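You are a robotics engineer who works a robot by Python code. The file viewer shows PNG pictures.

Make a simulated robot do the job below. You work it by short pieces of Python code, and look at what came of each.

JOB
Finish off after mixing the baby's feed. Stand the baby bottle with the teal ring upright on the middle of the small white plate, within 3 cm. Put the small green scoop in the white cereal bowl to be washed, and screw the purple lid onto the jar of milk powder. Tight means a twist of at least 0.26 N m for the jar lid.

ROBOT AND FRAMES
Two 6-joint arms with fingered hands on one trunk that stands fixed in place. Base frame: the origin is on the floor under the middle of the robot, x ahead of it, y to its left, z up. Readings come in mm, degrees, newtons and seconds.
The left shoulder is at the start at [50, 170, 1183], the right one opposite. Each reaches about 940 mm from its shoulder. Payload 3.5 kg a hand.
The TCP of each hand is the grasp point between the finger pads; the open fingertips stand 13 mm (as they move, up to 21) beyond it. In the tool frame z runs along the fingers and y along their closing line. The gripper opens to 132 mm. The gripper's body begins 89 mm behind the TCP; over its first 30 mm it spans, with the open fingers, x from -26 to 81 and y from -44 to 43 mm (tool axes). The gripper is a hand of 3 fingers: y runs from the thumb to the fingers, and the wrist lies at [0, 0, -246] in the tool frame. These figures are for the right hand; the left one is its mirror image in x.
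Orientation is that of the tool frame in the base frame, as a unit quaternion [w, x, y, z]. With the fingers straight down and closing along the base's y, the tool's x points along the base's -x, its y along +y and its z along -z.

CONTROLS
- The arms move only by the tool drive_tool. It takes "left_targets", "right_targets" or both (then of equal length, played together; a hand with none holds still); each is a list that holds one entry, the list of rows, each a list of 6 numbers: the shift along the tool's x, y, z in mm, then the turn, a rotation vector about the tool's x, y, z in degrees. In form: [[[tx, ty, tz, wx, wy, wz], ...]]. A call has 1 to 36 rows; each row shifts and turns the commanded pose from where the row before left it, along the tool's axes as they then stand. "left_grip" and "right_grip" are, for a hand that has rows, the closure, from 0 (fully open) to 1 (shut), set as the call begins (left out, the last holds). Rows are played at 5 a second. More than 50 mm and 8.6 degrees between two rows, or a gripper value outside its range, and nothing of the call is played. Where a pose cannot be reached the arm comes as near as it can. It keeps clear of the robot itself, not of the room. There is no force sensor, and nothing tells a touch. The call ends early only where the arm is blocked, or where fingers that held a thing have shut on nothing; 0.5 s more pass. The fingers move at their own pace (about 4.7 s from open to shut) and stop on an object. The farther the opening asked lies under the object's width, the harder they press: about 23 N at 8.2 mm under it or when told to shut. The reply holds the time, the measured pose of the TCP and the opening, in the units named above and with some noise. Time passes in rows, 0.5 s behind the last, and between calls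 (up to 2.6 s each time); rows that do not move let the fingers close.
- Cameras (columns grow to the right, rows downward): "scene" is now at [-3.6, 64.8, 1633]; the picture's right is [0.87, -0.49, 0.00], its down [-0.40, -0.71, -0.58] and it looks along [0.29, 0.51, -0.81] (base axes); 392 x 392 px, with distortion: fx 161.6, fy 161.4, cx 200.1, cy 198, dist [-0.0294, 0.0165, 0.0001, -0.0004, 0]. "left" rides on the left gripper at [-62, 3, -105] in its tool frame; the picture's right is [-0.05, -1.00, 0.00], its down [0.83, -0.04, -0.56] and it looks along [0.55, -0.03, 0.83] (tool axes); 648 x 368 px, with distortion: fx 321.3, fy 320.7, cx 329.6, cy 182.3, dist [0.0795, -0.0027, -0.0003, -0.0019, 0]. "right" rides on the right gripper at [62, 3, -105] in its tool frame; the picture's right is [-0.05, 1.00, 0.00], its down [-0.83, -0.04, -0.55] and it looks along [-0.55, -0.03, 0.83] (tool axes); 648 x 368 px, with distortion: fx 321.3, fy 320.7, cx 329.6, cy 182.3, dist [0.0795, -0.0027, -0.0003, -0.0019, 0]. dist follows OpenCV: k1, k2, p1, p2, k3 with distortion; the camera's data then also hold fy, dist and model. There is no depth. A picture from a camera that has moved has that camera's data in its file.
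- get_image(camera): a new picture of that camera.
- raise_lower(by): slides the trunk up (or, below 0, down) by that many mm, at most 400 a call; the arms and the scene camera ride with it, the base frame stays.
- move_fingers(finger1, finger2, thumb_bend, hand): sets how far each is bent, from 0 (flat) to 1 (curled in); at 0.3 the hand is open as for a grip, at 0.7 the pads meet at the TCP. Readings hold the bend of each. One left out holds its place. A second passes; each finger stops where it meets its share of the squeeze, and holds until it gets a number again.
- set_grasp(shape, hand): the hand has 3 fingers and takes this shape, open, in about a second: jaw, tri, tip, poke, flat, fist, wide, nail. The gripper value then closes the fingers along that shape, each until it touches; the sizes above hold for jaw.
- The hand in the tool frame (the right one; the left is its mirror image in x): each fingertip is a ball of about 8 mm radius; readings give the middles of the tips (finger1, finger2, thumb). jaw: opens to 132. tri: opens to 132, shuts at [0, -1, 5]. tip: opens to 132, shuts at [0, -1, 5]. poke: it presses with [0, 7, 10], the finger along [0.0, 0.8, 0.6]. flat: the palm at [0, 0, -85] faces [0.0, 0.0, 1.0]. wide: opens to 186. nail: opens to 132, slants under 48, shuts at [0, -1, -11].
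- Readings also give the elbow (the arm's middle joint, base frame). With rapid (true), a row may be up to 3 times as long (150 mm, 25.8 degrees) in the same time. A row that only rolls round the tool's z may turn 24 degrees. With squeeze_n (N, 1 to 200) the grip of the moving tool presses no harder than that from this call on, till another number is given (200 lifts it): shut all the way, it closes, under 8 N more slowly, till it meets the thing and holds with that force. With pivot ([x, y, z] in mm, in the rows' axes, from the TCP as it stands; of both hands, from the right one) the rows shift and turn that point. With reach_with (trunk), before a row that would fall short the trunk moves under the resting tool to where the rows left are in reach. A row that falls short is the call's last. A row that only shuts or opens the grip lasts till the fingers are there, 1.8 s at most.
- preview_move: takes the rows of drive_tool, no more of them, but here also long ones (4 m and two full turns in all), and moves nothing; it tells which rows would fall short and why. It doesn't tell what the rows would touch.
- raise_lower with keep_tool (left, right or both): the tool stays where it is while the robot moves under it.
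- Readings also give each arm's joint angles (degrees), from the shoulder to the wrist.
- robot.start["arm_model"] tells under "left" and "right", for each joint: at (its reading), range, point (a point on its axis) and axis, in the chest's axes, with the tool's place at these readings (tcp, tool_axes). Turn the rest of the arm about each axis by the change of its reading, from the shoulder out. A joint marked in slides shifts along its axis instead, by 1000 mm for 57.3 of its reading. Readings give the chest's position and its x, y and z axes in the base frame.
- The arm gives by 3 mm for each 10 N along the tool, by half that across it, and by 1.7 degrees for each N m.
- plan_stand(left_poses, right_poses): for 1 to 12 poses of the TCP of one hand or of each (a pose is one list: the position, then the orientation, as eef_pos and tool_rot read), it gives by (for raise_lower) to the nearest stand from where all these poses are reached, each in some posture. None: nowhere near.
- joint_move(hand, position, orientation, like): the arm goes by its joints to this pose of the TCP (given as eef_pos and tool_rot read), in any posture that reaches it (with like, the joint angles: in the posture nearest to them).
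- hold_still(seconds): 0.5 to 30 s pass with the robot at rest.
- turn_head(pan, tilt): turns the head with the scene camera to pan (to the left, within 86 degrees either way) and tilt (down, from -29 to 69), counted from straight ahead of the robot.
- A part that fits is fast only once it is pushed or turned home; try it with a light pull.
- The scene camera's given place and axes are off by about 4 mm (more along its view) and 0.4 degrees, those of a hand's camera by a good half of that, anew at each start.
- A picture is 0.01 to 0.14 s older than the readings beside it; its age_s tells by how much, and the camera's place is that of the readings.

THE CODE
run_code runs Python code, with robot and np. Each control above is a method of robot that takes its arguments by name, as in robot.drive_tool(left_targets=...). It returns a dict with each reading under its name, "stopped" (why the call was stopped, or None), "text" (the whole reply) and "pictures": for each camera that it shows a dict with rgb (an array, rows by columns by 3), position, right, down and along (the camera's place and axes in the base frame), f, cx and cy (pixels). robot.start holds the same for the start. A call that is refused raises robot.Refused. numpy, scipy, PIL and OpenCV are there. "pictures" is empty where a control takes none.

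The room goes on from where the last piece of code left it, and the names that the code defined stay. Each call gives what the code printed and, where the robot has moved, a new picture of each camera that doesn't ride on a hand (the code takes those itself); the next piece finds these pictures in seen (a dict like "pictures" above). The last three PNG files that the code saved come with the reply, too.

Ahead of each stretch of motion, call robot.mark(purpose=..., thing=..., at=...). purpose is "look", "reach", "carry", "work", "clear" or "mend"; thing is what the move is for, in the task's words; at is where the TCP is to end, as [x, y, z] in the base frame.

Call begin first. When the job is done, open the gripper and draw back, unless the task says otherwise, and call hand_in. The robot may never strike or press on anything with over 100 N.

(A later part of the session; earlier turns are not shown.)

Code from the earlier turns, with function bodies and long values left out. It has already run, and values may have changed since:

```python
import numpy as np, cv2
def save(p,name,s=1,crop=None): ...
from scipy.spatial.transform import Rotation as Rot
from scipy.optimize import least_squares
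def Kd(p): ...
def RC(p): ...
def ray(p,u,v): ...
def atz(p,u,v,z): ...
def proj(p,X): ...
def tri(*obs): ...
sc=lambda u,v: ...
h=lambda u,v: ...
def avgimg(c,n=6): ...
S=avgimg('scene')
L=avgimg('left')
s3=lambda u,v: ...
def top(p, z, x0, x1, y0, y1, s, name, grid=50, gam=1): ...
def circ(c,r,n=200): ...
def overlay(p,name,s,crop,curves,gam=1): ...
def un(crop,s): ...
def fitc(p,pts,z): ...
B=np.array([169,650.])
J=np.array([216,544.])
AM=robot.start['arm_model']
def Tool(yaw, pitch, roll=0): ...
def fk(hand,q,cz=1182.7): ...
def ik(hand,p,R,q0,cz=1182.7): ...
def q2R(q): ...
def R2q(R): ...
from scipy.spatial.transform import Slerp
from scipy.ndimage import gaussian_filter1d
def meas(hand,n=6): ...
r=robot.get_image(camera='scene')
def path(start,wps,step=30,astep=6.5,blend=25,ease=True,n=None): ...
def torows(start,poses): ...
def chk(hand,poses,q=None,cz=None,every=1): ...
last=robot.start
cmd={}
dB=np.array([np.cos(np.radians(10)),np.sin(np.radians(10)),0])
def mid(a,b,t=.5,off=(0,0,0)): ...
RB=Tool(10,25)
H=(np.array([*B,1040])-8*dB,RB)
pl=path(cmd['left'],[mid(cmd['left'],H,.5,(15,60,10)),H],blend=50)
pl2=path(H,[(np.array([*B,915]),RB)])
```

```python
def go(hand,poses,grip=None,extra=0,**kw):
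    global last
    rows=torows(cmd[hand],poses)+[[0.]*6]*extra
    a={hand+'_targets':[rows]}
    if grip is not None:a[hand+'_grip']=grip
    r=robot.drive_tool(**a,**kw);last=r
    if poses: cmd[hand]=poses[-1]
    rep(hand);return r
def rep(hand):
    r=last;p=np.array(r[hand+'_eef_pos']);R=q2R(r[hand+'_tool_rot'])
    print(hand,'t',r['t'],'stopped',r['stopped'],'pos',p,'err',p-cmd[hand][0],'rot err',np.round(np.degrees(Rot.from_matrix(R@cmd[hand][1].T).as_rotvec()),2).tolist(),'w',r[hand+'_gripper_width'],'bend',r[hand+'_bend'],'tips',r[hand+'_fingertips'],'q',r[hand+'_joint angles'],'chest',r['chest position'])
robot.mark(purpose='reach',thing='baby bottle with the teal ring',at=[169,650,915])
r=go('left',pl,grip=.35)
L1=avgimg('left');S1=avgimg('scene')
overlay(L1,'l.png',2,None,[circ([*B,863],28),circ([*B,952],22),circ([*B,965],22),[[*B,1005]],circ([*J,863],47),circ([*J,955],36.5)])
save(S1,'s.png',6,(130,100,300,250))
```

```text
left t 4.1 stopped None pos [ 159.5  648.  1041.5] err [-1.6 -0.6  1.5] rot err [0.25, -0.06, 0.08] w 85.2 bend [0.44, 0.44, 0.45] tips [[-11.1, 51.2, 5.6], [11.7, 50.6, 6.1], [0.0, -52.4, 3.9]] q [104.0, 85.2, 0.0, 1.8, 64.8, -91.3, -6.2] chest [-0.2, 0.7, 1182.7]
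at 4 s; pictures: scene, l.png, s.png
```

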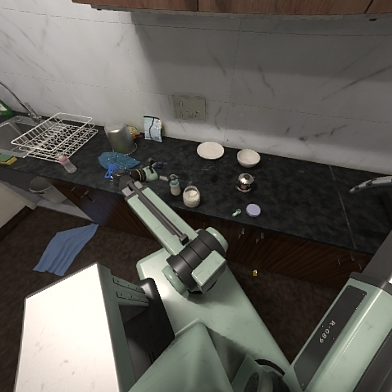

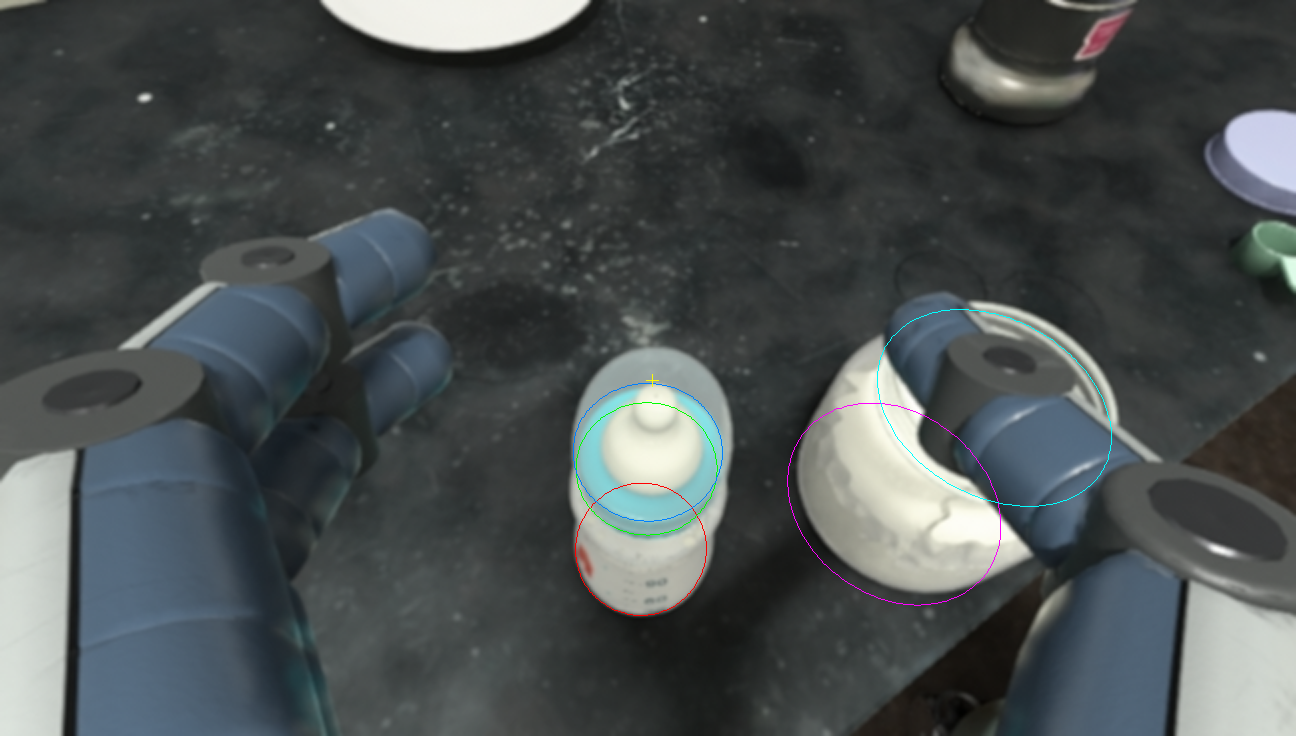

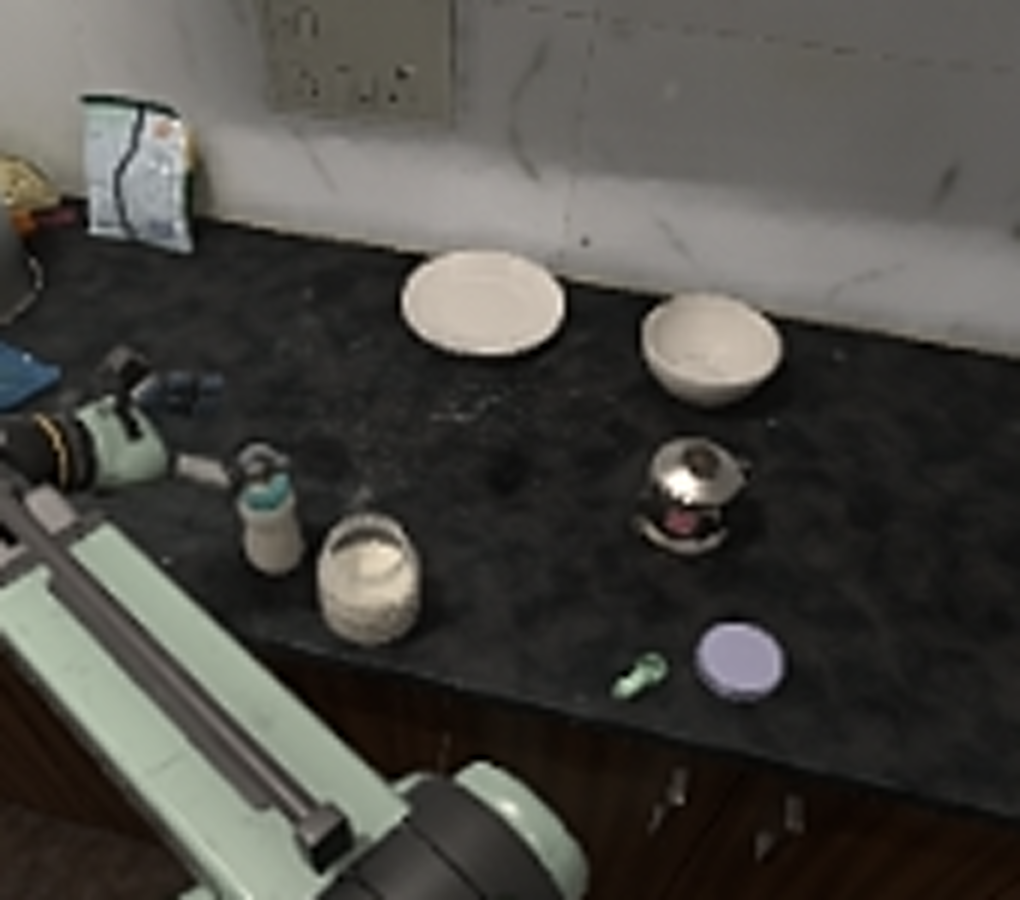

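```python
print('spot',tri((L,*h(853,239)),(L1,*h(1259,356))))
print('dust',tri((L,*h(316,296)),(L1,*h(638,325))))
print('scoop cup',tri((L,*h(921,121)),(L1,*h(1276,237))))
def contour(p,seed,thr,s=8,ch=None):
    im=p['rgb'].astype(np.float32);g=im.mean(2) if ch is None else ch(im)
    g=cv2.resize(g,None,fx=s,fy=s,interpolation=cv2.INTER_CUBIC)
    n,lab=cv2.connectedComponents((g>thr).astype(np.uint8));m=(lab==lab[int((seed[1]+.5)*s),int((seed[0]+.5)*s)]).astype(np.uint8)
    c=max(cv2.findContours(m,cv2.RETR_EXTERNAL,cv2.CHAIN_APPROX_NONE)[0],key=len)[:,0]
    return (c+.5)/s-.5
cp=contour(S1,sc(484,302),125);cp=cp[cp[:,1]>sc(0,275)[1]][::8]
cl=contour(L1,h(455,20),140);cl=cl[cl[:,1]>2][::20]
for z in [870,880,885,890]: print(z,fitc(S1,cp,z),fitc(L1,cl,z))
bw=[sc(*q) for q in [(641,335),(660,305),(705,293),(755,308),(782,345),(765,375),(720,386),(670,372)]]
for z in [915,925,935]:print('bowl',z,fitc(S1,bw,z))
print('steel top',[atz(S1,*sc(699,460),z) for z in (960,980,1000)],'base',fitc(L1,[h(*q) for q in [(943,75),(965,108),(1015,125),(1065,115),(1092,85)]],865))
top(L,863,150,550,300,800,2,'t0.png',gam=.8);top(L1,863,150,550,300,800,2,'t1.png',gam=.8)
```

```text
spot (array([337.5, 360.4, 858.4]), [0.4, 0.4])
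dust (array([283.4, 675.9, 858.6]), [1.1, 1.1])
scoop cup (array([406.7, 348.5, 876.1]), [1.3, 1.3])
870 (array([ 5572.4, 10248.1, 10674.2]), 47.84) (array([561.4, 871.3, 102.1]), 0.19)
880 (array([ 5499.3, 10114.6, 10534.3]), 47.22) (array([544. , 862.7,  98.3]), 0.18)
885 (array([ 5462.8, 10047.9, 10464.3]), 46.9) (array([535.3, 858.4,  96.4]), 0.18)
890 (array([ 5426.2,  9981.1, 10394.4]), 46.59) (array([526.6, 854.1,  94.5]), 0.18)
bowl 915 (array([705.8, 653.7,  78.7]), 1.28)
bowl 925 (array([695.9, 645.5,  77.6]), 1.26)
bowl 935 (array([686. , 637.3,  76.5]), 1.24)
steel top [array([536.8, 485.3, 960. ]), array([520.8, 472.8, 980. ]), array([ 504.7,  460.3, 1000. ])] base (array([539.3, 470.5,  49. ]), 2.44)
at 4 s; pictures: t0.png, t1.png
```

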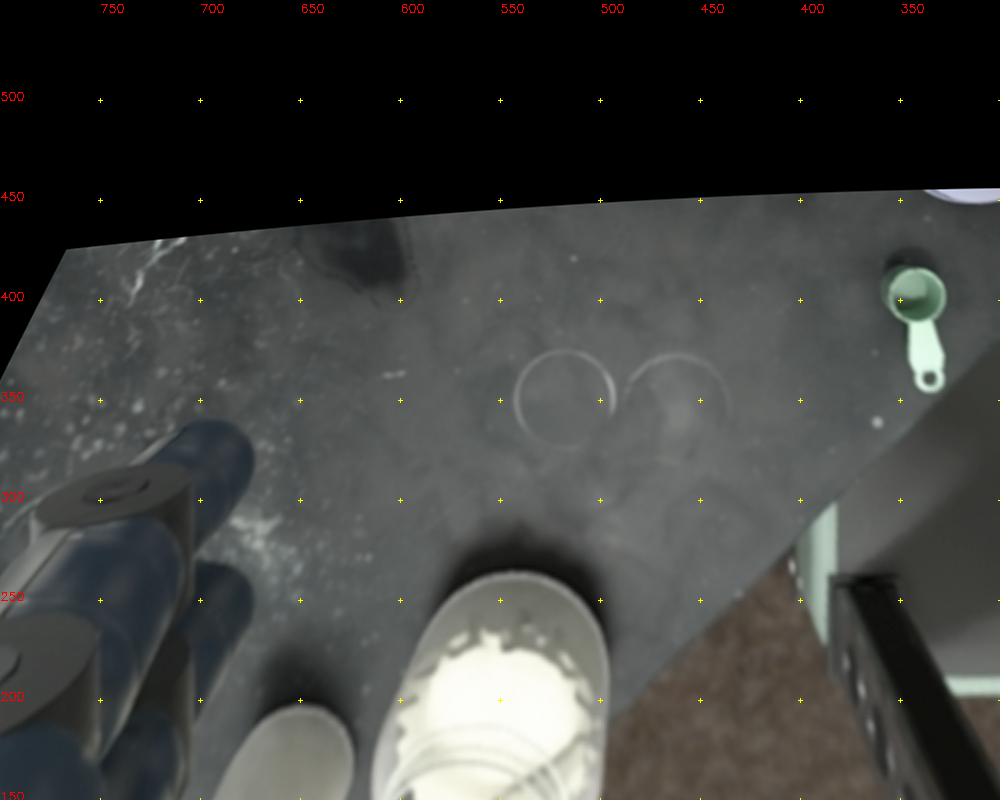

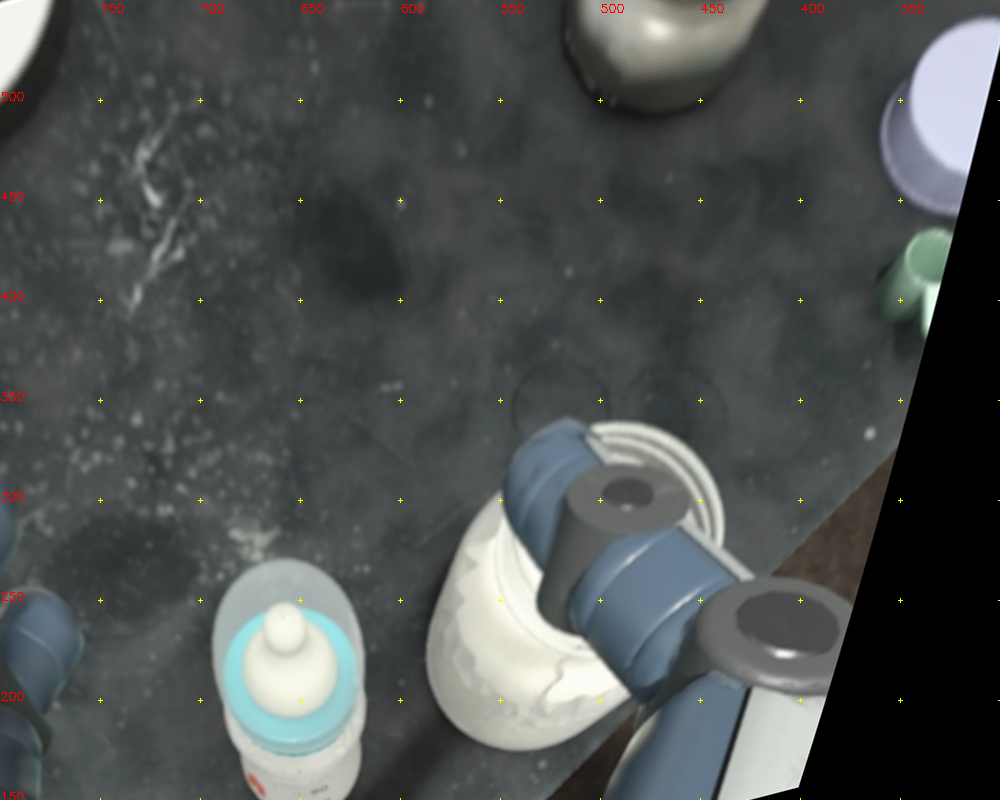

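```python
pp=[sc(*q) for q in [(402,300),(420,266),(480,249),(540,265),(566,302),(545,337),(490,354),(430,339)]]
for z in [875,880,885]:print('plate',z,fitc(S1,pp,z))
GB=(np.array([170.5,650.5,913]),RB)
r=go('left',path(cmd['left'],[GB],step=25))
r=go('left',[],grip=1,extra=1,squeeze_n=15)
L2=avgimg('left',3);save(L2,'l.png',2)
```

```text
plate 875 (array([547.6, 881.9, 100.9]), 0.63)
plate 880 (array([544. , 876.5, 100.2]), 0.63)
plate 885 (array([540.3, 871.1,  99.5]), 0.63)
left t 6.2 stopped None pos [170.5 650.1 914.6] err [ 0.  -0.4  1.6] rot err [0.25, -0.06, 0.08] w 85.2 bend [0.44, 0.44, 0.45] tips [[-11.1, 51.2, 5.6], [11.7, 50.6, 6.1], [0.0, -52.4, 3.9]] q [102.8, 69.9, 0.0, 3.3, 65.7, -83.8, -19.5] chest [-0.2, 0.7, 1182.7]
left t 9.1 stopped None pos [170.4 650.1 914.6] err [-0.1 -0.4  1.6] rot err [0.27, 0.04, 0.24] w 41.1 bend [0.64, 0.62, 0.53] tips [[-12.2, 18.5, 5.3], [11.8, 21.4, 5.4], [0.7, -36.6, 3.3]] q [102.7, 70.0, 0.0, 3.3, 65.7, -83.8, -19.5] chest [-0.2, 0.7, 1182.7]
at 9 s; pictures: scene, l.png
```

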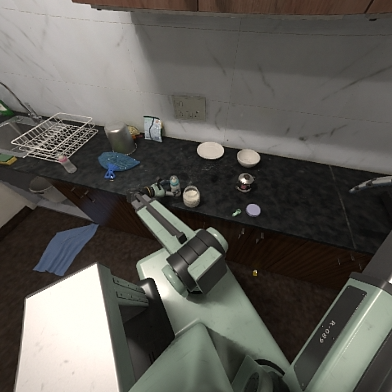

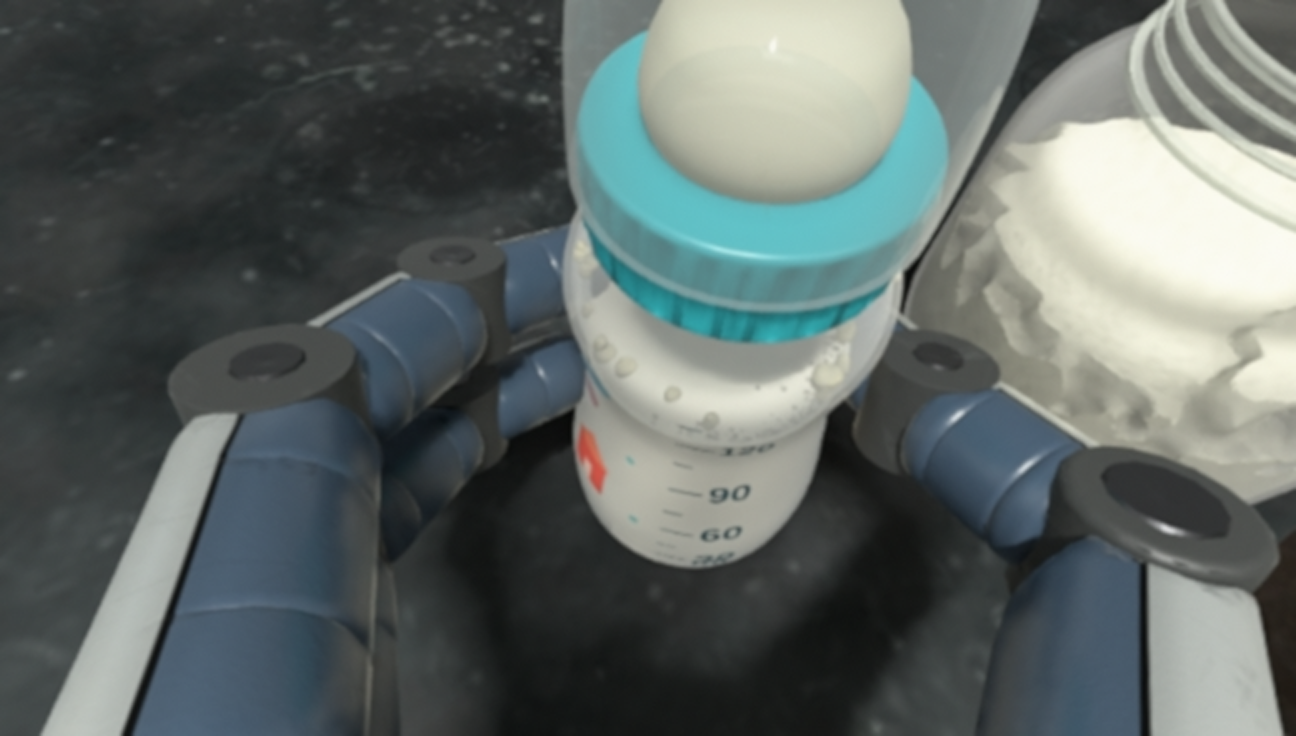

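```python
tt2=[h(*q) for q in [(580,125),(600,72),(640,36),(915,78),(940,115),(947,155),(930,205),(870,250),(780,264),(690,245),(620,200)]]
for z in [960,963,966]:print(z,fitc(L2,tt2,z))
b2=[h(*q) for q in [(575,460),(595,520),(640,558),(695,569),(750,555),(795,510),(820,455)]]
for z in [862,870,878,886]:print(z,fitc(L2,b2,z))
tt1=[h(*q) for q in [(580,450),(600,405),(650,385),(700,405),(720,455),(700,503),(650,522),(600,500)]]
for z in [960,963,966]:print('before',z,fitc(L1,tt1,z))
S2=avgimg('scene');save(S2,'s.png',16,(150,160,210,215))
```

```text
960 (array([174.8, 637.5,  23.5]), 0.17)
963 (array([170.9, 637.6,  22.2]), 0.16)
966 (array([166.9, 637.7,  21. ]), 0.15)
862 (array([173.5, 637.8,  31.6]), 0.89)
870 (array([169.8, 637.9,  29.9]), 0.85)
878 (array([166.1, 637.9,  28.3]), 0.8)
886 (array([162.4, 638. ,  26.6]), 0.75)
before 960 (array([170.9, 649.3,  21.9]), 0.44)
before 963 (array([169.5, 649.1,  21.5]), 0.43)
before 966 (array([168.2, 649. ,  21.2]), 0.42)
at 9 s; pictures: s.png
```

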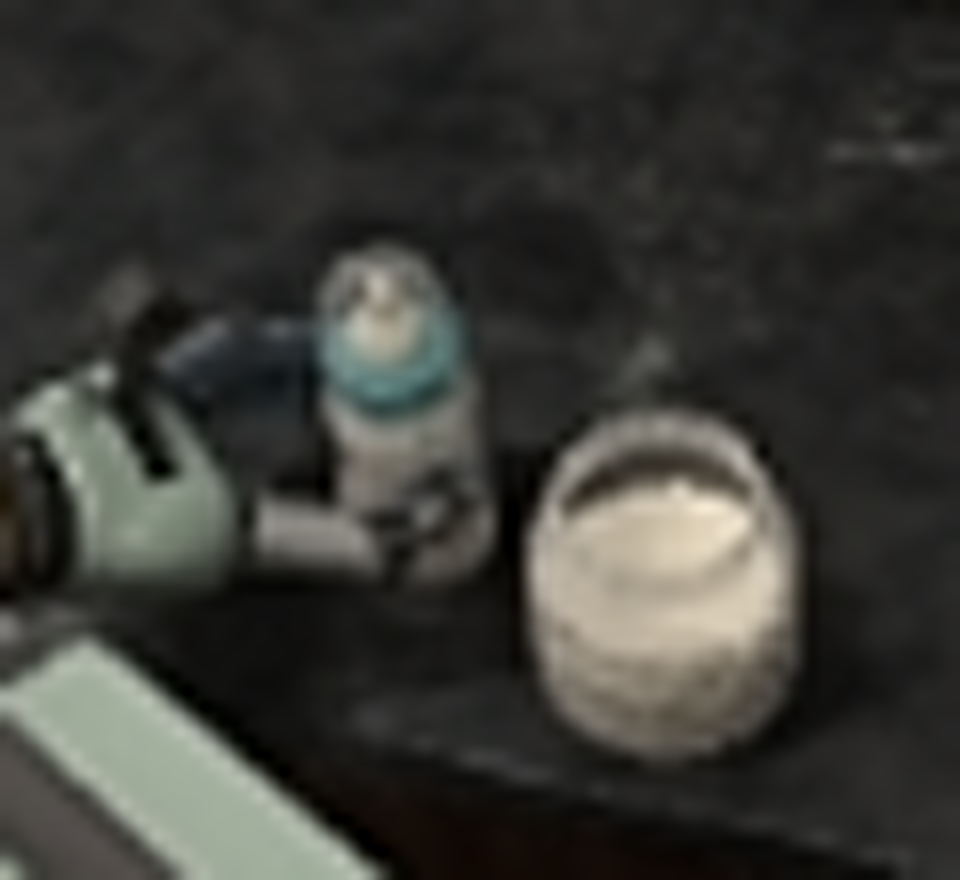

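```python
RP=Tool(36,25)
HP=(np.array([539,881,955.]),RP)
up=(GB[0]+[5,8,65],RB)
pl=path(cmd['left'],[up,(HP[0]+[-10,-6,28],RP),HP],step=32,blend=20)
chk('left',pl+[(HP[0]-[0,0,40],RP)],every=3)
pv=robot.preview_move(left_targets=[torows(cmd['left'],pl+[(HP[0]-[0,0,40],RP)])])['text'];print(pv)
if 'every row' in pv:
    robot.mark(purpose='carry',thing='baby bottle with the teal ring',at=[539,881,919])
    r=go('left',pl)
    L3=avgimg('left');S3=avgimg('scene')
    overlay(L3,'l.png',2,None,[circ([544,870,880],99)]);save(S3,'s.png',10,(170,110,270,190))
```

```text
0 [171.3 651.8 923.5] [102.5  71.    0.    3.5  65.5 -84.3 -18.2] 
3 [201.6 674.4 977.8] [ 98.3  77.6   0.    3.1  66.1 -81.6  -9.8] 
6 [282.8 724.2 979.5] [ 87.6  78.4   0.    4.4  67.6 -66.9  -2.4] 
9 [364.4 774.2 980.7] [ 77.9  79.3   0.    6.6  66.6 -53.    5.5] 
12 [446.  824.2 981.8] [ 69.6  80.4   0.    9.6  62.5 -40.7  15.2] 
15 [523.9 871.8 976.2] [ 63.   80.9   0.   13.3  55.3 -30.6  26.4] 
18 [539. 881. 915.] [ 62.   75.9   0.   14.8  61.9 -26.8  19.3] 
every row is in reach
left fingertips at the last pose, as now bent (base frame): [[535.0, 901.0, 926.0], [525.0, 897.0, 904.0], [562.0, 853.0, 916.0]]
left t 13.8 stopped None pos [538.6 880.7 955.6] err [-0.4 -0.3  0.6] rot err [-0.31, 0.06, 0.0] w 40.5 bend [0.65, 0.62, 0.53] tips [[-12.5, 17.2, 3.9], [11.8, 21.4, 5.4], [0.7, -36.6, 3.3]] q [62.0, 79.6, 0.0, 14.1, 55.8, -28.7, 26.2] chest [0.4, 1.0, 1182.7]
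at 14 s; pictures: scene, l.png, s.png
```

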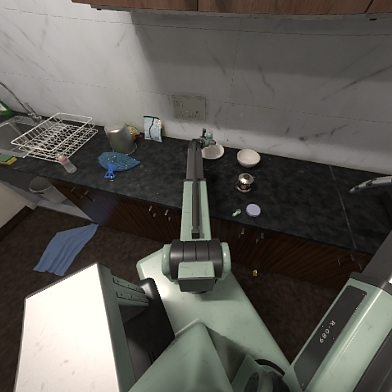

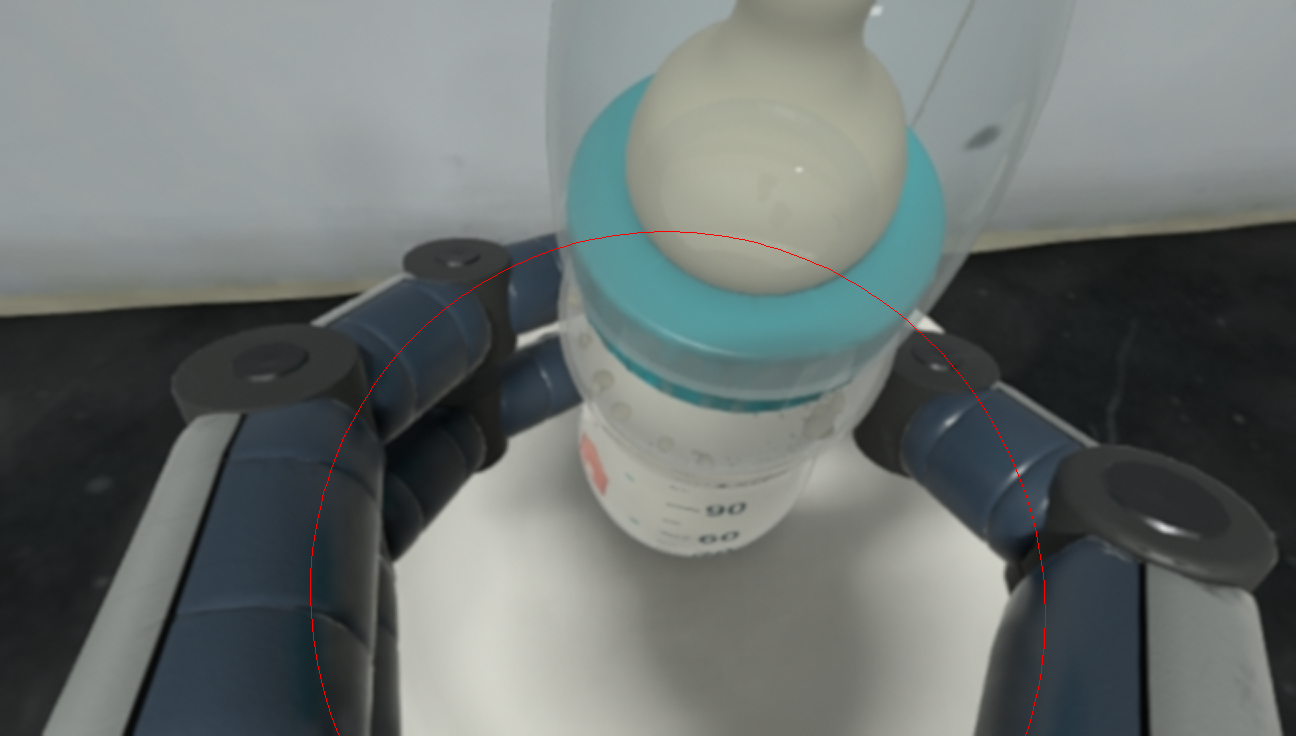

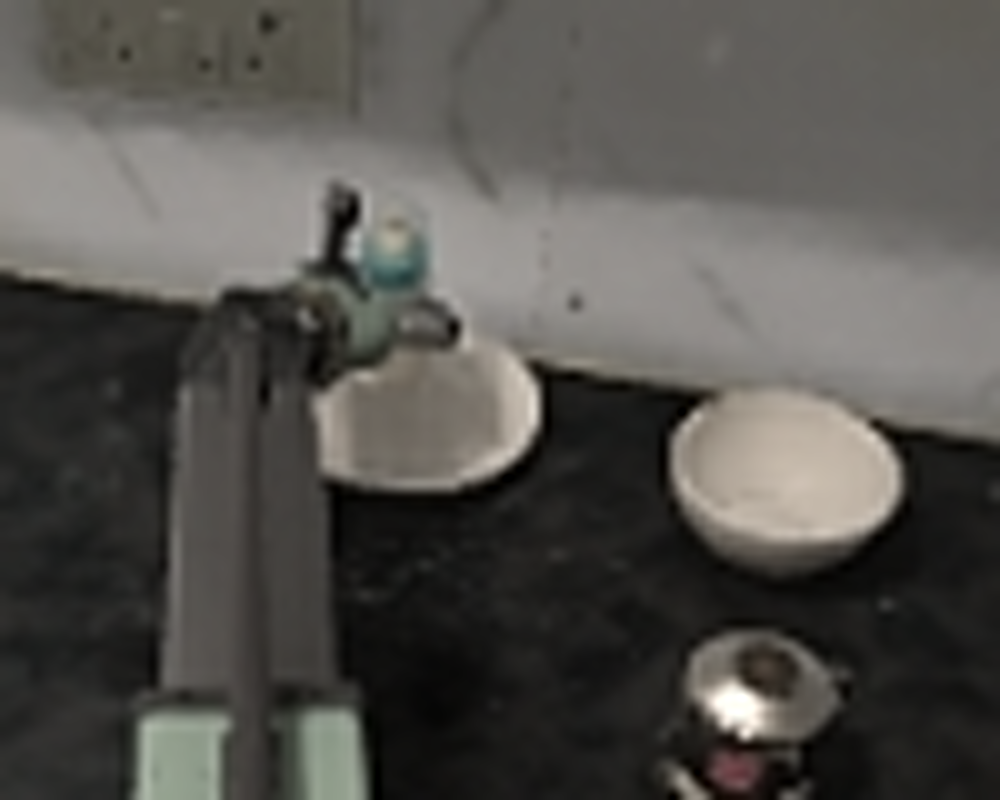

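```python
tt3=[h(*q) for q in [(567,200),(585,135),(620,95),(650,76),(912,130),(935,170),(945,220),(925,285),(860,340),(765,358),(670,337),(600,285)]]
b3=[h(*q) for q in [(580,460),(598,510),(640,547),(690,557),(745,545),(788,510),(812,465)]]
def c3(c,n,r,m=400):
    n=n/np.linalg.norm(n);a=np.cross(n,[0,1,0]);a/=np.linalg.norm(a);b=np.cross(n,a);t=np.linspace(0,2*np.pi,m)[:,None]
    return c+r*(np.cos(t)*a+np.sin(t)*b)
def cres(p,pts,c,n,r):
    out=[]
    for q in pts:
        o,d=ray(p,*q);t=((c-o)@n)/(d@n);out.append((np.linalg.norm(o+t*d-c)-r)*321/t)
    return np.array(out)
def fitb(p,t,b,c0):
    def res(x):
        n=np.array([x[3],x[4],1]);n/=np.linalg.norm(n)
        return np.r_[cres(p,t,x[:3]+104*n,n,22.3),cres(p,b,x[:3]+11*n,n,29.7)]
    r=least_squares(res,[*c0,0,0]);print(r.x[:3],np.degrees(np.arctan(r.x[3:])),np.std(r.fun));return r.x
fitb(L2,tt2,b2,[170,638,859]);xb=fitb(L3,tt3,b3,[544,870,900])
nb=np.array([xb[3],xb[4],1]);nb/=np.linalg.norm(nb)
# check with marks on the bottle
def oncyl(p,uv,c,r):
    o,d=ray(p,*uv);a=d[:2]@d[:2];b=2*d[:2]@(o[:2]-c);cc=(o[:2]-c)@(o[:2]-c)-r*r;t=(-b-np.sqrt(b*b-4*a*cc))/2/a;return o+t*d
Q=Rot.align_vectors([nb],[[0,0,1]])[0]*Rot.from_euler('z',26,degrees=True)
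mk=[Q.apply(oncyl(L2,h(*uv),np.array([170.3,637.7]),r)-[170.3,637.7,859])+xb[:3] for uv,r in [((729,494),25),((720,533),27),((628,365),26),((828,373),26)]]
overlay(L3,'l.png',2,None,[c3(xb[:3]+104*nb,nb,22.3),c3(xb[:3]+11*nb,nb,29.7)]+[[m] for m in mk])
print('wall',[atz(L3,*h(*q),859)[:2]@[.712,.702] for q in [(10,317),(300,298),(1000,252),(1280,222)]], 'plate edge',[atz(L3,*h(*q),880) for q in [(520,335),(930,318)]])
```

```text
[169.4 637.9 859.1] [ 0.7 -0.2] 1.271781200823387
[548.1 872.4 898.6] [-5.9 -3.2] 0.7658512663625053
wall [np.float64(1092.1800166938658), np.float64(1093.4530778044598), np.float64(1092.170737786602), np.float64(1095.539729449895)] plate edge [array([553.4, 942.9, 880. ]), array([645.9, 840.1, 880. ])]
at 14 s; pictures: l.png
```

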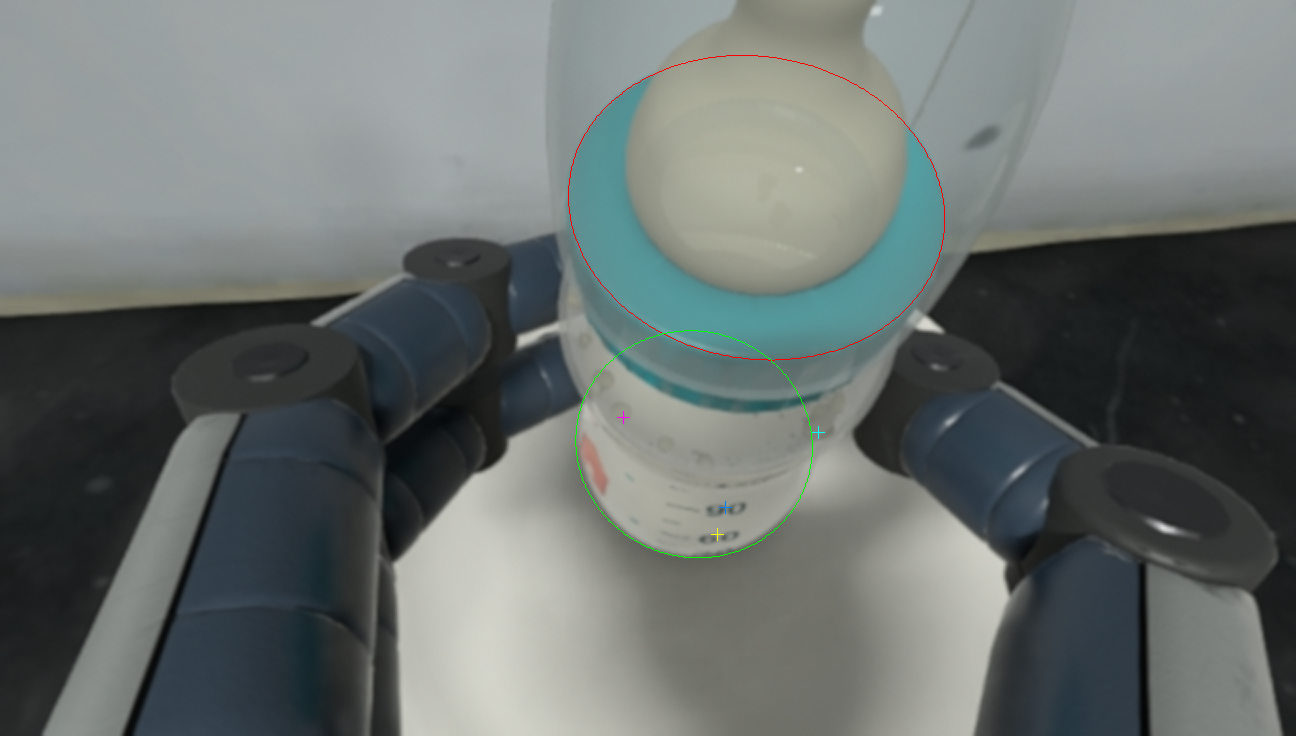

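```python
Qc=Rot.align_vectors([[0,0,1]],[nb])[0].as_matrix()
tgt=np.array([545,868,866.5])+Qc@(cmd['left'][0]-xb[:3])
PB=(tgt,Qc@cmd['left'][1]);print(tgt)
pl=path(cmd['left'],[(tgt+[0,0,10],PB[1]),PB],step=10,astep=3,blend=3)
chk('left',pl,every=10)
r=go('left',pl)
L4=avgimg('left',3);save(L4,'l.png',2)
def flow(a,b,box):
    g=lambda p:cv2.cvtColor(p['rgb'],cv2.COLOR_RGB2GRAY).astype(np.float32)
    hp=lambda x:cv2.GaussianBlur(x,(0,0),1)-cv2.GaussianBlur(x,(0,0),5)
    A,Bb=hp(g(a)),hp(g(b));x0,y0,x1,y1=box;m=20
    X0,Y0=max(0,x0-m),max(0,y0-m)
    res=cv2.matchTemplate(Bb[Y0:y1+m,X0:x1+m],A[y0:y1,x0:x1],cv2.TM_CCOEFF_NORMED)
    res=cv2.resize(res,None,fx=10,fy=10,interpolation=cv2.INTER_CUBIC);_,v,_,l=cv2.minMaxLoc(res)
    return round((l[0]+.5)/10-.5+X0-x0,2),round((l[1]+.5)/10-.5+Y0-y0,2),round(v,2)
print(flow(L3,L4,(320,130,440,210)),flow(L3,L4,(325,240,385,275)))
```

```text
[541.7 879.7 923. ]
0 [539.3 880.8 952.3] [ 61.9  79.3   0.   14.3  54.7 -28.8  26.9] 
5 [541.7 879.7 923. ] [ 61.1  78.9   0.   15.   44.2 -30.6  35.5] 
left t 15.5 stopped None pos [539.8 880.2 925.7] err [-1.9  0.5  2.7] rot err [-0.18, 0.18, -0.01] w 40.5 bend [0.65, 0.62, 0.53] tips [[-12.5, 17.2, 3.9], [11.8, 21.4, 5.4], [0.7, -36.6, 3.3]] q [61.2, 79.2, 0.0, 14.8, 43.7, -31.0, 36.0] chest [-0.2, 1.9, 1183.1]
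(-0.25, 1.15, 0.94) (0.05, -0.35, 0.96)
at 15 s; pictures: scene, l.png
```

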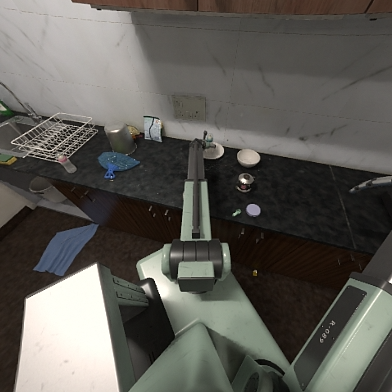

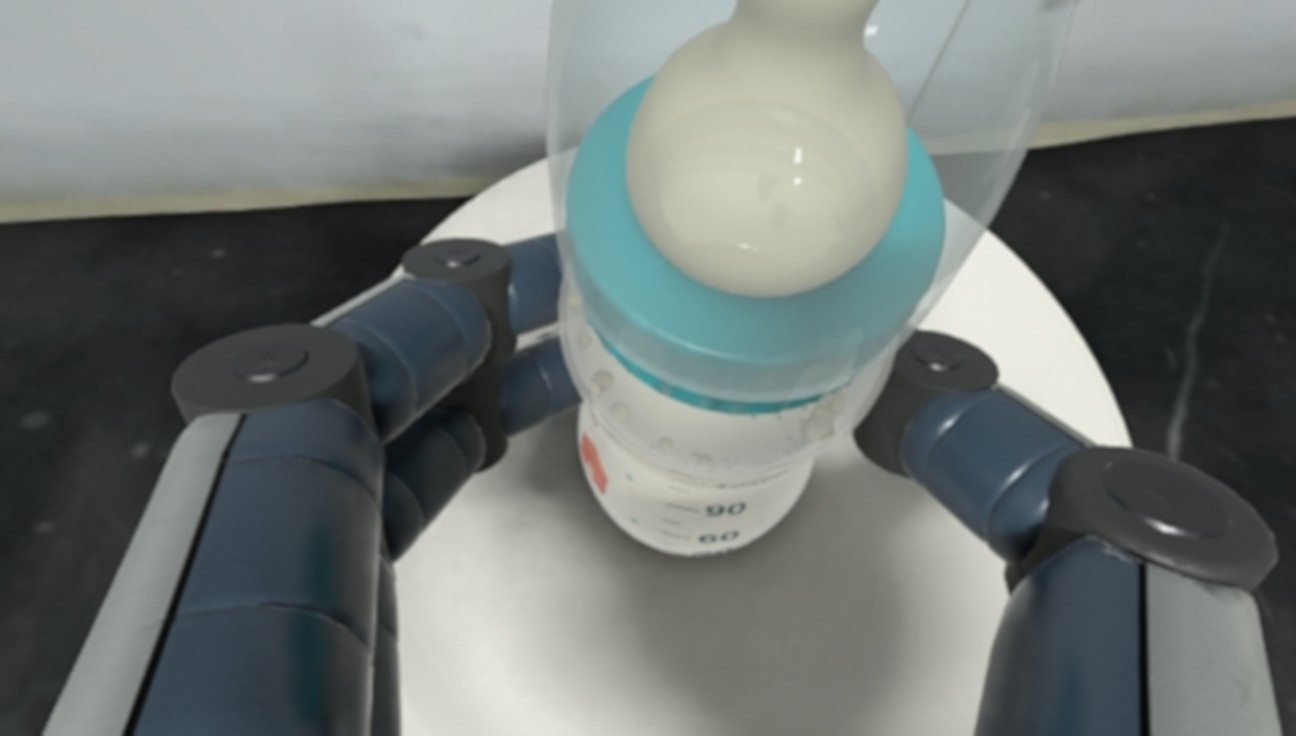

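```python
pe=[h(*q) for q in [(422,238),(470,198),(545,158),(990,230),(1050,293),(1100,370),(1131,440)]]
for z in [875,880,885]:print(z,fitc(L4,pe,z),fitc(L1,cl,z))
r=go('left',[(PB[0]-[0,0,2],PB[1]),(PB[0]-[0,0,4],PB[1])])
L5=avgimg('left',3);print(flow(L4,L5,(320,130,440,210)),flow(L4,L5,(325,240,385,275)),flow(L4,L5,(570,110,625,215)),L5['position']-L4['position'])
```

```text
875 (array([549.9, 864.9, 102.4]), 0.24) (array([552.7, 867. , 100.2]), 0.19)
880 (array([548.1, 864.4,  99.2]), 0.24) (array([544. , 862.7,  98.3]), 0.18)
885 (array([546.3, 863.9,  95.9]), 0.23) (array([535.3, 858.4,  96.4]), 0.18)
left t 16.1 stopped None pos [539.8 879.  922. ] err [-1.9 -0.7  3. ] rot err [-0.15, 0.08, -0.03] w 40.5 bend [0.65, 0.62, 0.53] tips [[-12.5, 17.2, 3.9], [11.8, 21.4, 5.4], [0.7, -36.6, 3.3]] q [61.1, 79.0, 0.0, 14.9, 44.0, -30.7, 35.7] chest [-0.3, 1.8, 1183.1]
(0.65, -2.35, 0.98) (0.15, 0.45, 0.99) (3.45, -1.65, 1.0) [ 0.6 -1.2 -3.1]
at 16 s; pictures: scene
```

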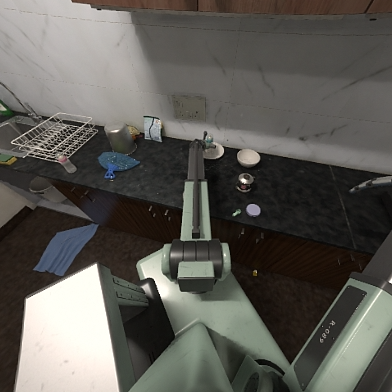

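```python
RS=Tool(9,97)
SC=np.array([406.,349.])
HS=(np.array([*SC,950])+[8,1,0],RS)
p0,R0=cmd['left'];d36=np.array([np.cos(np.radians(36)),np.sin(np.radians(36)),0])
back=(p0-75*d36+[0,0,50],R0)
robot.mark(purpose='clear',thing='baby bottle with the teal ring',at=back[0].round().tolist())
r=go('left',[],grip=.3,extra=1)
L6=avgimg('left',3);save(L6,'l.png',2)
pl=path(cmd['left'],[back,mid(back,HS,.6,(10,0,60)),HS],step=36,blend=25)
chk('left',pl,every=2)
print(robot.preview_move(left_targets=[torows(cmd['left'],pl+[(np.array([*SC,875]),RS)])])['text'])
```

```text
left t 17.5 stopped None pos [540.3 879.  922. ] err [-1.4 -0.7  3. ] rot err [-0.21, 0.12, -0.21] w 91.0 bend [0.42, 0.42, 0.43] tips [[-11.3, 54.3, 4.7], [12.5, 53.5, 4.9], [-0.1, -55.2, 3.7]] q [61.2, 78.9, 0.0, 14.9, 44.0, -30.7, 35.6] chest [-0.3, 1.7, 1183.1]
0 [533.8 874.  925.5] [ 61.5  78.9   0.   14.5  44.5 -30.9  35.1] 
2 [496.2 843.9 956.7] [ 63.2  81.1   0.   11.7  43.3 -33.9  35.9] 
4 [476.1 786.3 977.1] [ 62.1  84.5   0.    8.9  33.1 -40.8  43.5] 
6 [468.8 717.6 988.7] [ 58.5  88.5   0.    6.6  21.8 -50.6  51.6] 
8 [ 461.7  648.8 1000.1] [ 53.9  92.4   0.    4.8  13.5 -61.5  57.3] 
10 [ 454.5  580.1 1011.2] [ 48.4  96.2   0.    3.5   7.3 -73.   61.6] 
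12 [ 444.8  513.  1006.2] [ 42.3  97.4   0.    2.5   2.8 -82.4  64.9] 
14 [432.5 447.8 984. ] [ 35.9  95.7   0.    1.6  -0.2 -89.2  68. ] 
16 [420.2 382.6 961.3] [ 28.9  93.1   0.    1.   -1.8 -95.3  71.6] 
18 [414. 350. 950.] [ 25.2  91.4   0.    0.9  -1.9 -98.1  73.6] 
every row is in reach
left fingertips at the last pose, as now bent (base frame): [[408.0, 404.0, 871.0], [385.0, 400.0, 873.0], [414.0, 294.0, 873.0]]
at 18 s; pictures: scene, l.png
```

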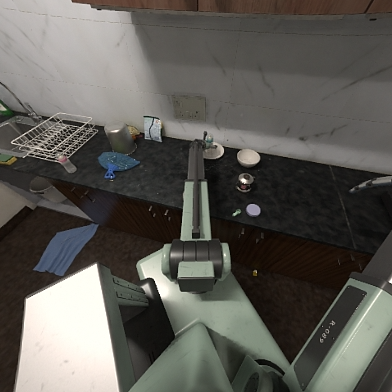

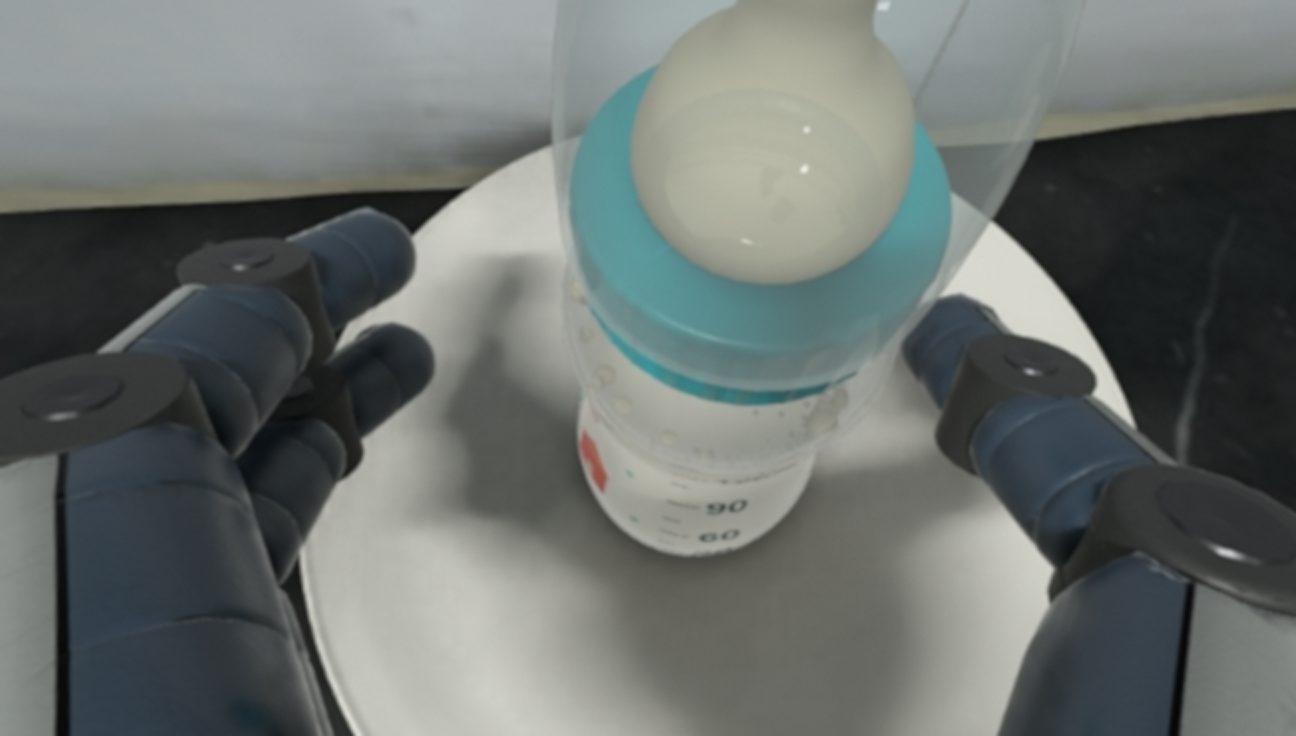

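```python
r=go('left',path(cmd['left'],[back],step=32))
robot.mark(purpose='reach',thing='small green scoop',at=[406,349,875])
r=go('left',path(cmd['left'],[mid(back,HS,.6,(8,0,60)),HS],step=38,blend=40),grip=.58)
L7=avgimg('left');S7=avgimg('scene')
overlay(L7,'l.png',2,None,[circ([*SC,877],14),circ([*J,955],36.5),circ([482,318,859],42)]);save(S7,'s.png',10,(170,110,270,190))
```

```text
left t 19.1 stopped None pos [477.4 834.4 972. ] err [-3.6 -1.2  3. ] rot err [-0.15, 0.08, -0.03] w 91.3 bend [0.42, 0.42, 0.42] tips [[-11.3, 54.3, 4.7], [12.5, 53.5, 4.9], [-0.1, -55.2, 3.7]] q [64.3, 82.4, 0.0, 10.5, 43.3, -35.3, 35.9] chest [-0.4, 1.6, 1183.1]
left t 23.4 stopped None pos [413.1 349.5 952.6] err [-0.9 -0.5  2.6] rot err [0.11, 0.02, 0.3] w 55.5 bend [0.53, 0.53, 0.53] tips [[-11.8, 35.7, 5.1], [11.8, 36.1, 4.8], [-0.3, -37.6, 3.8]] q [25.2, 91.9, 0.0, 0.8, -2.0, -98.6, 74.0] chest [0.5, 1.0, 1182.0]
at 23 s; pictures: scene, l.png, s.png
```

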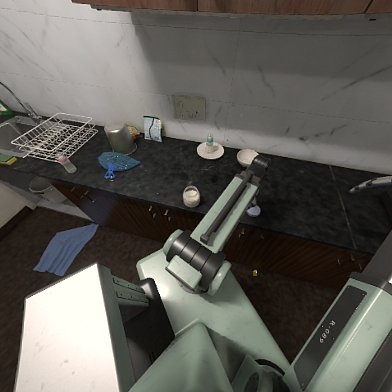

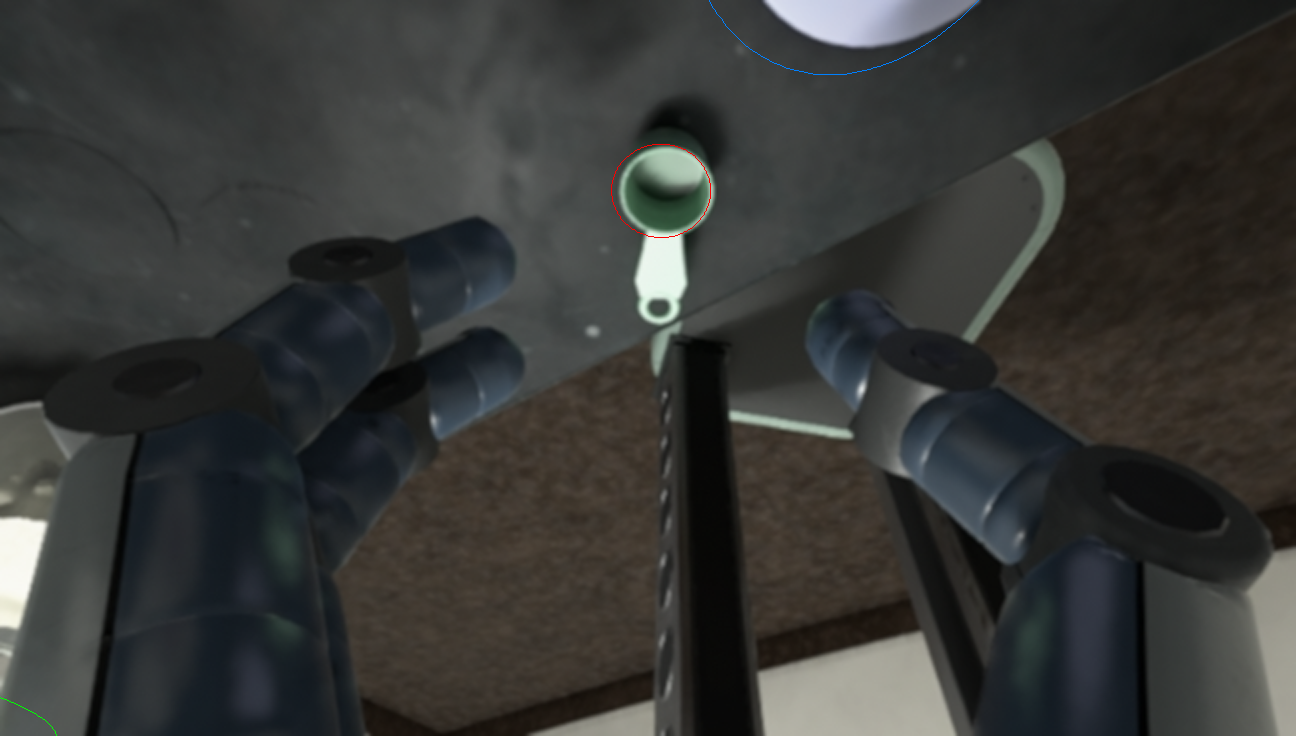

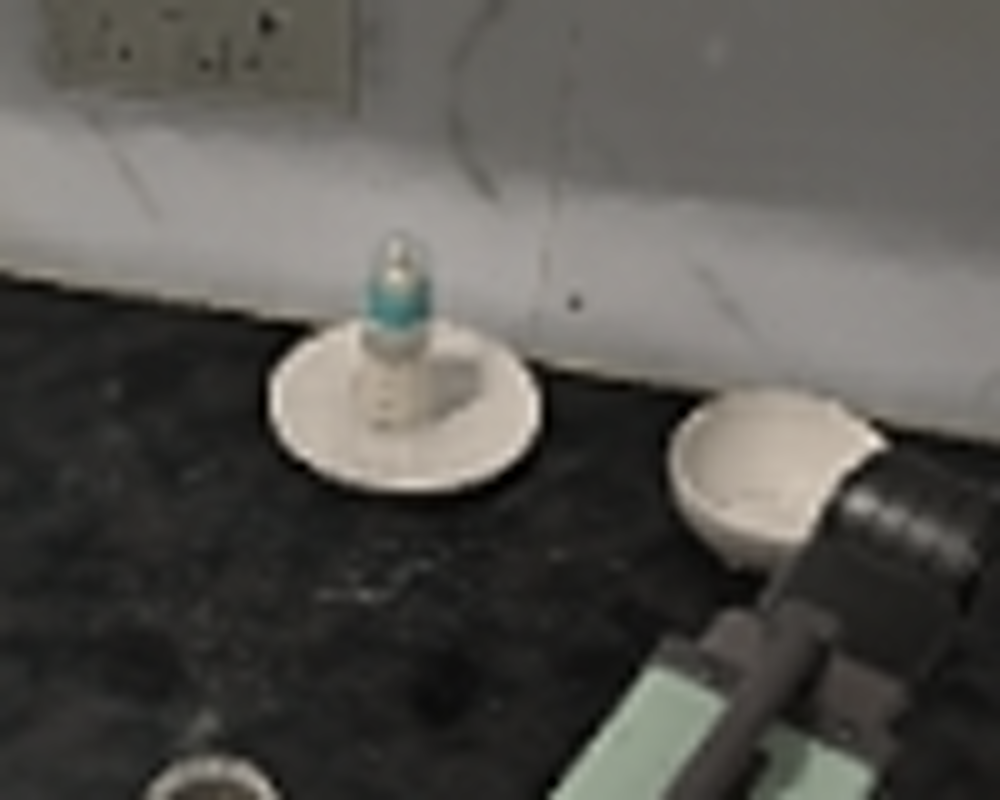

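```python
print('cup',tri((L,*h(922,121)),(L1,*h(1276,237)),(L7,*h(666.5,190))))
print('ring',tri((L,*h(909.5,203)),(L7,*h(658,307))))
print('spot',tri((L,*h(853,239)),(L1,*h(1259,356)),(L7,*h(592,331))),tri((L,*h(853,239)),(L7,*h(592,331))))
print(atz(L7,*h(666.5,190),877))
GS=(np.array([406.5,348.5,873.5]),RS)
r=go('left',path(cmd['left'],[GS],step=22))
L8=avgimg('left',3);save(L8,'l0.png',2)
r=go('left',[],grip=1,extra=1,squeeze_n=8)
L9=avgimg('left',3);save(L9,'l.png',2)
```

```text
cup (array([406.8, 347.9, 875.9]), [1.4, 1.7, 0.4])
ring (array([365. , 340.8, 874.2]), [0.4, 0.4])
spot (array([337.6, 360.3, 858.1]), [0.5, 0.3, 0.3]) (array([337.1, 360.1, 857.4]), [0.4, 0.4])
[407.2 347.6 877. ]
left t 24.9 stopped None pos [407.2 348.4 876.1] err [ 0.7 -0.1  2.6] rot err [0.11, 0.02, 0.3] w 55.5 bend [0.53, 0.53, 0.53] tips [[-11.8, 35.7, 5.1], [11.8, 36.1, 4.8], [-0.3, -37.6, 3.8]] q [25.3, 81.8, 0.0, 0.7, -2.0, -88.5, 74.3] chest [0.5, 1.0, 1182.0]
left t 27.3 stopped None pos [406.9 348.2 874.6] err [ 0.4 -0.3  1.1] rot err [0.11, 0.02, 0.3] w 21.4 bend [0.6, 0.64, 0.66] tips [[-11.2, 23.6, 3.8], [12.3, 17.0, 4.6], [0.2, -15.0, 3.3]] q [25.3, 81.7, 0.0, 0.7, -2.0, -88.3, 74.2] chest [0.5, 1.0, 1182.0]
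at 27 s; pictures: scene, l0.png, l.png
```

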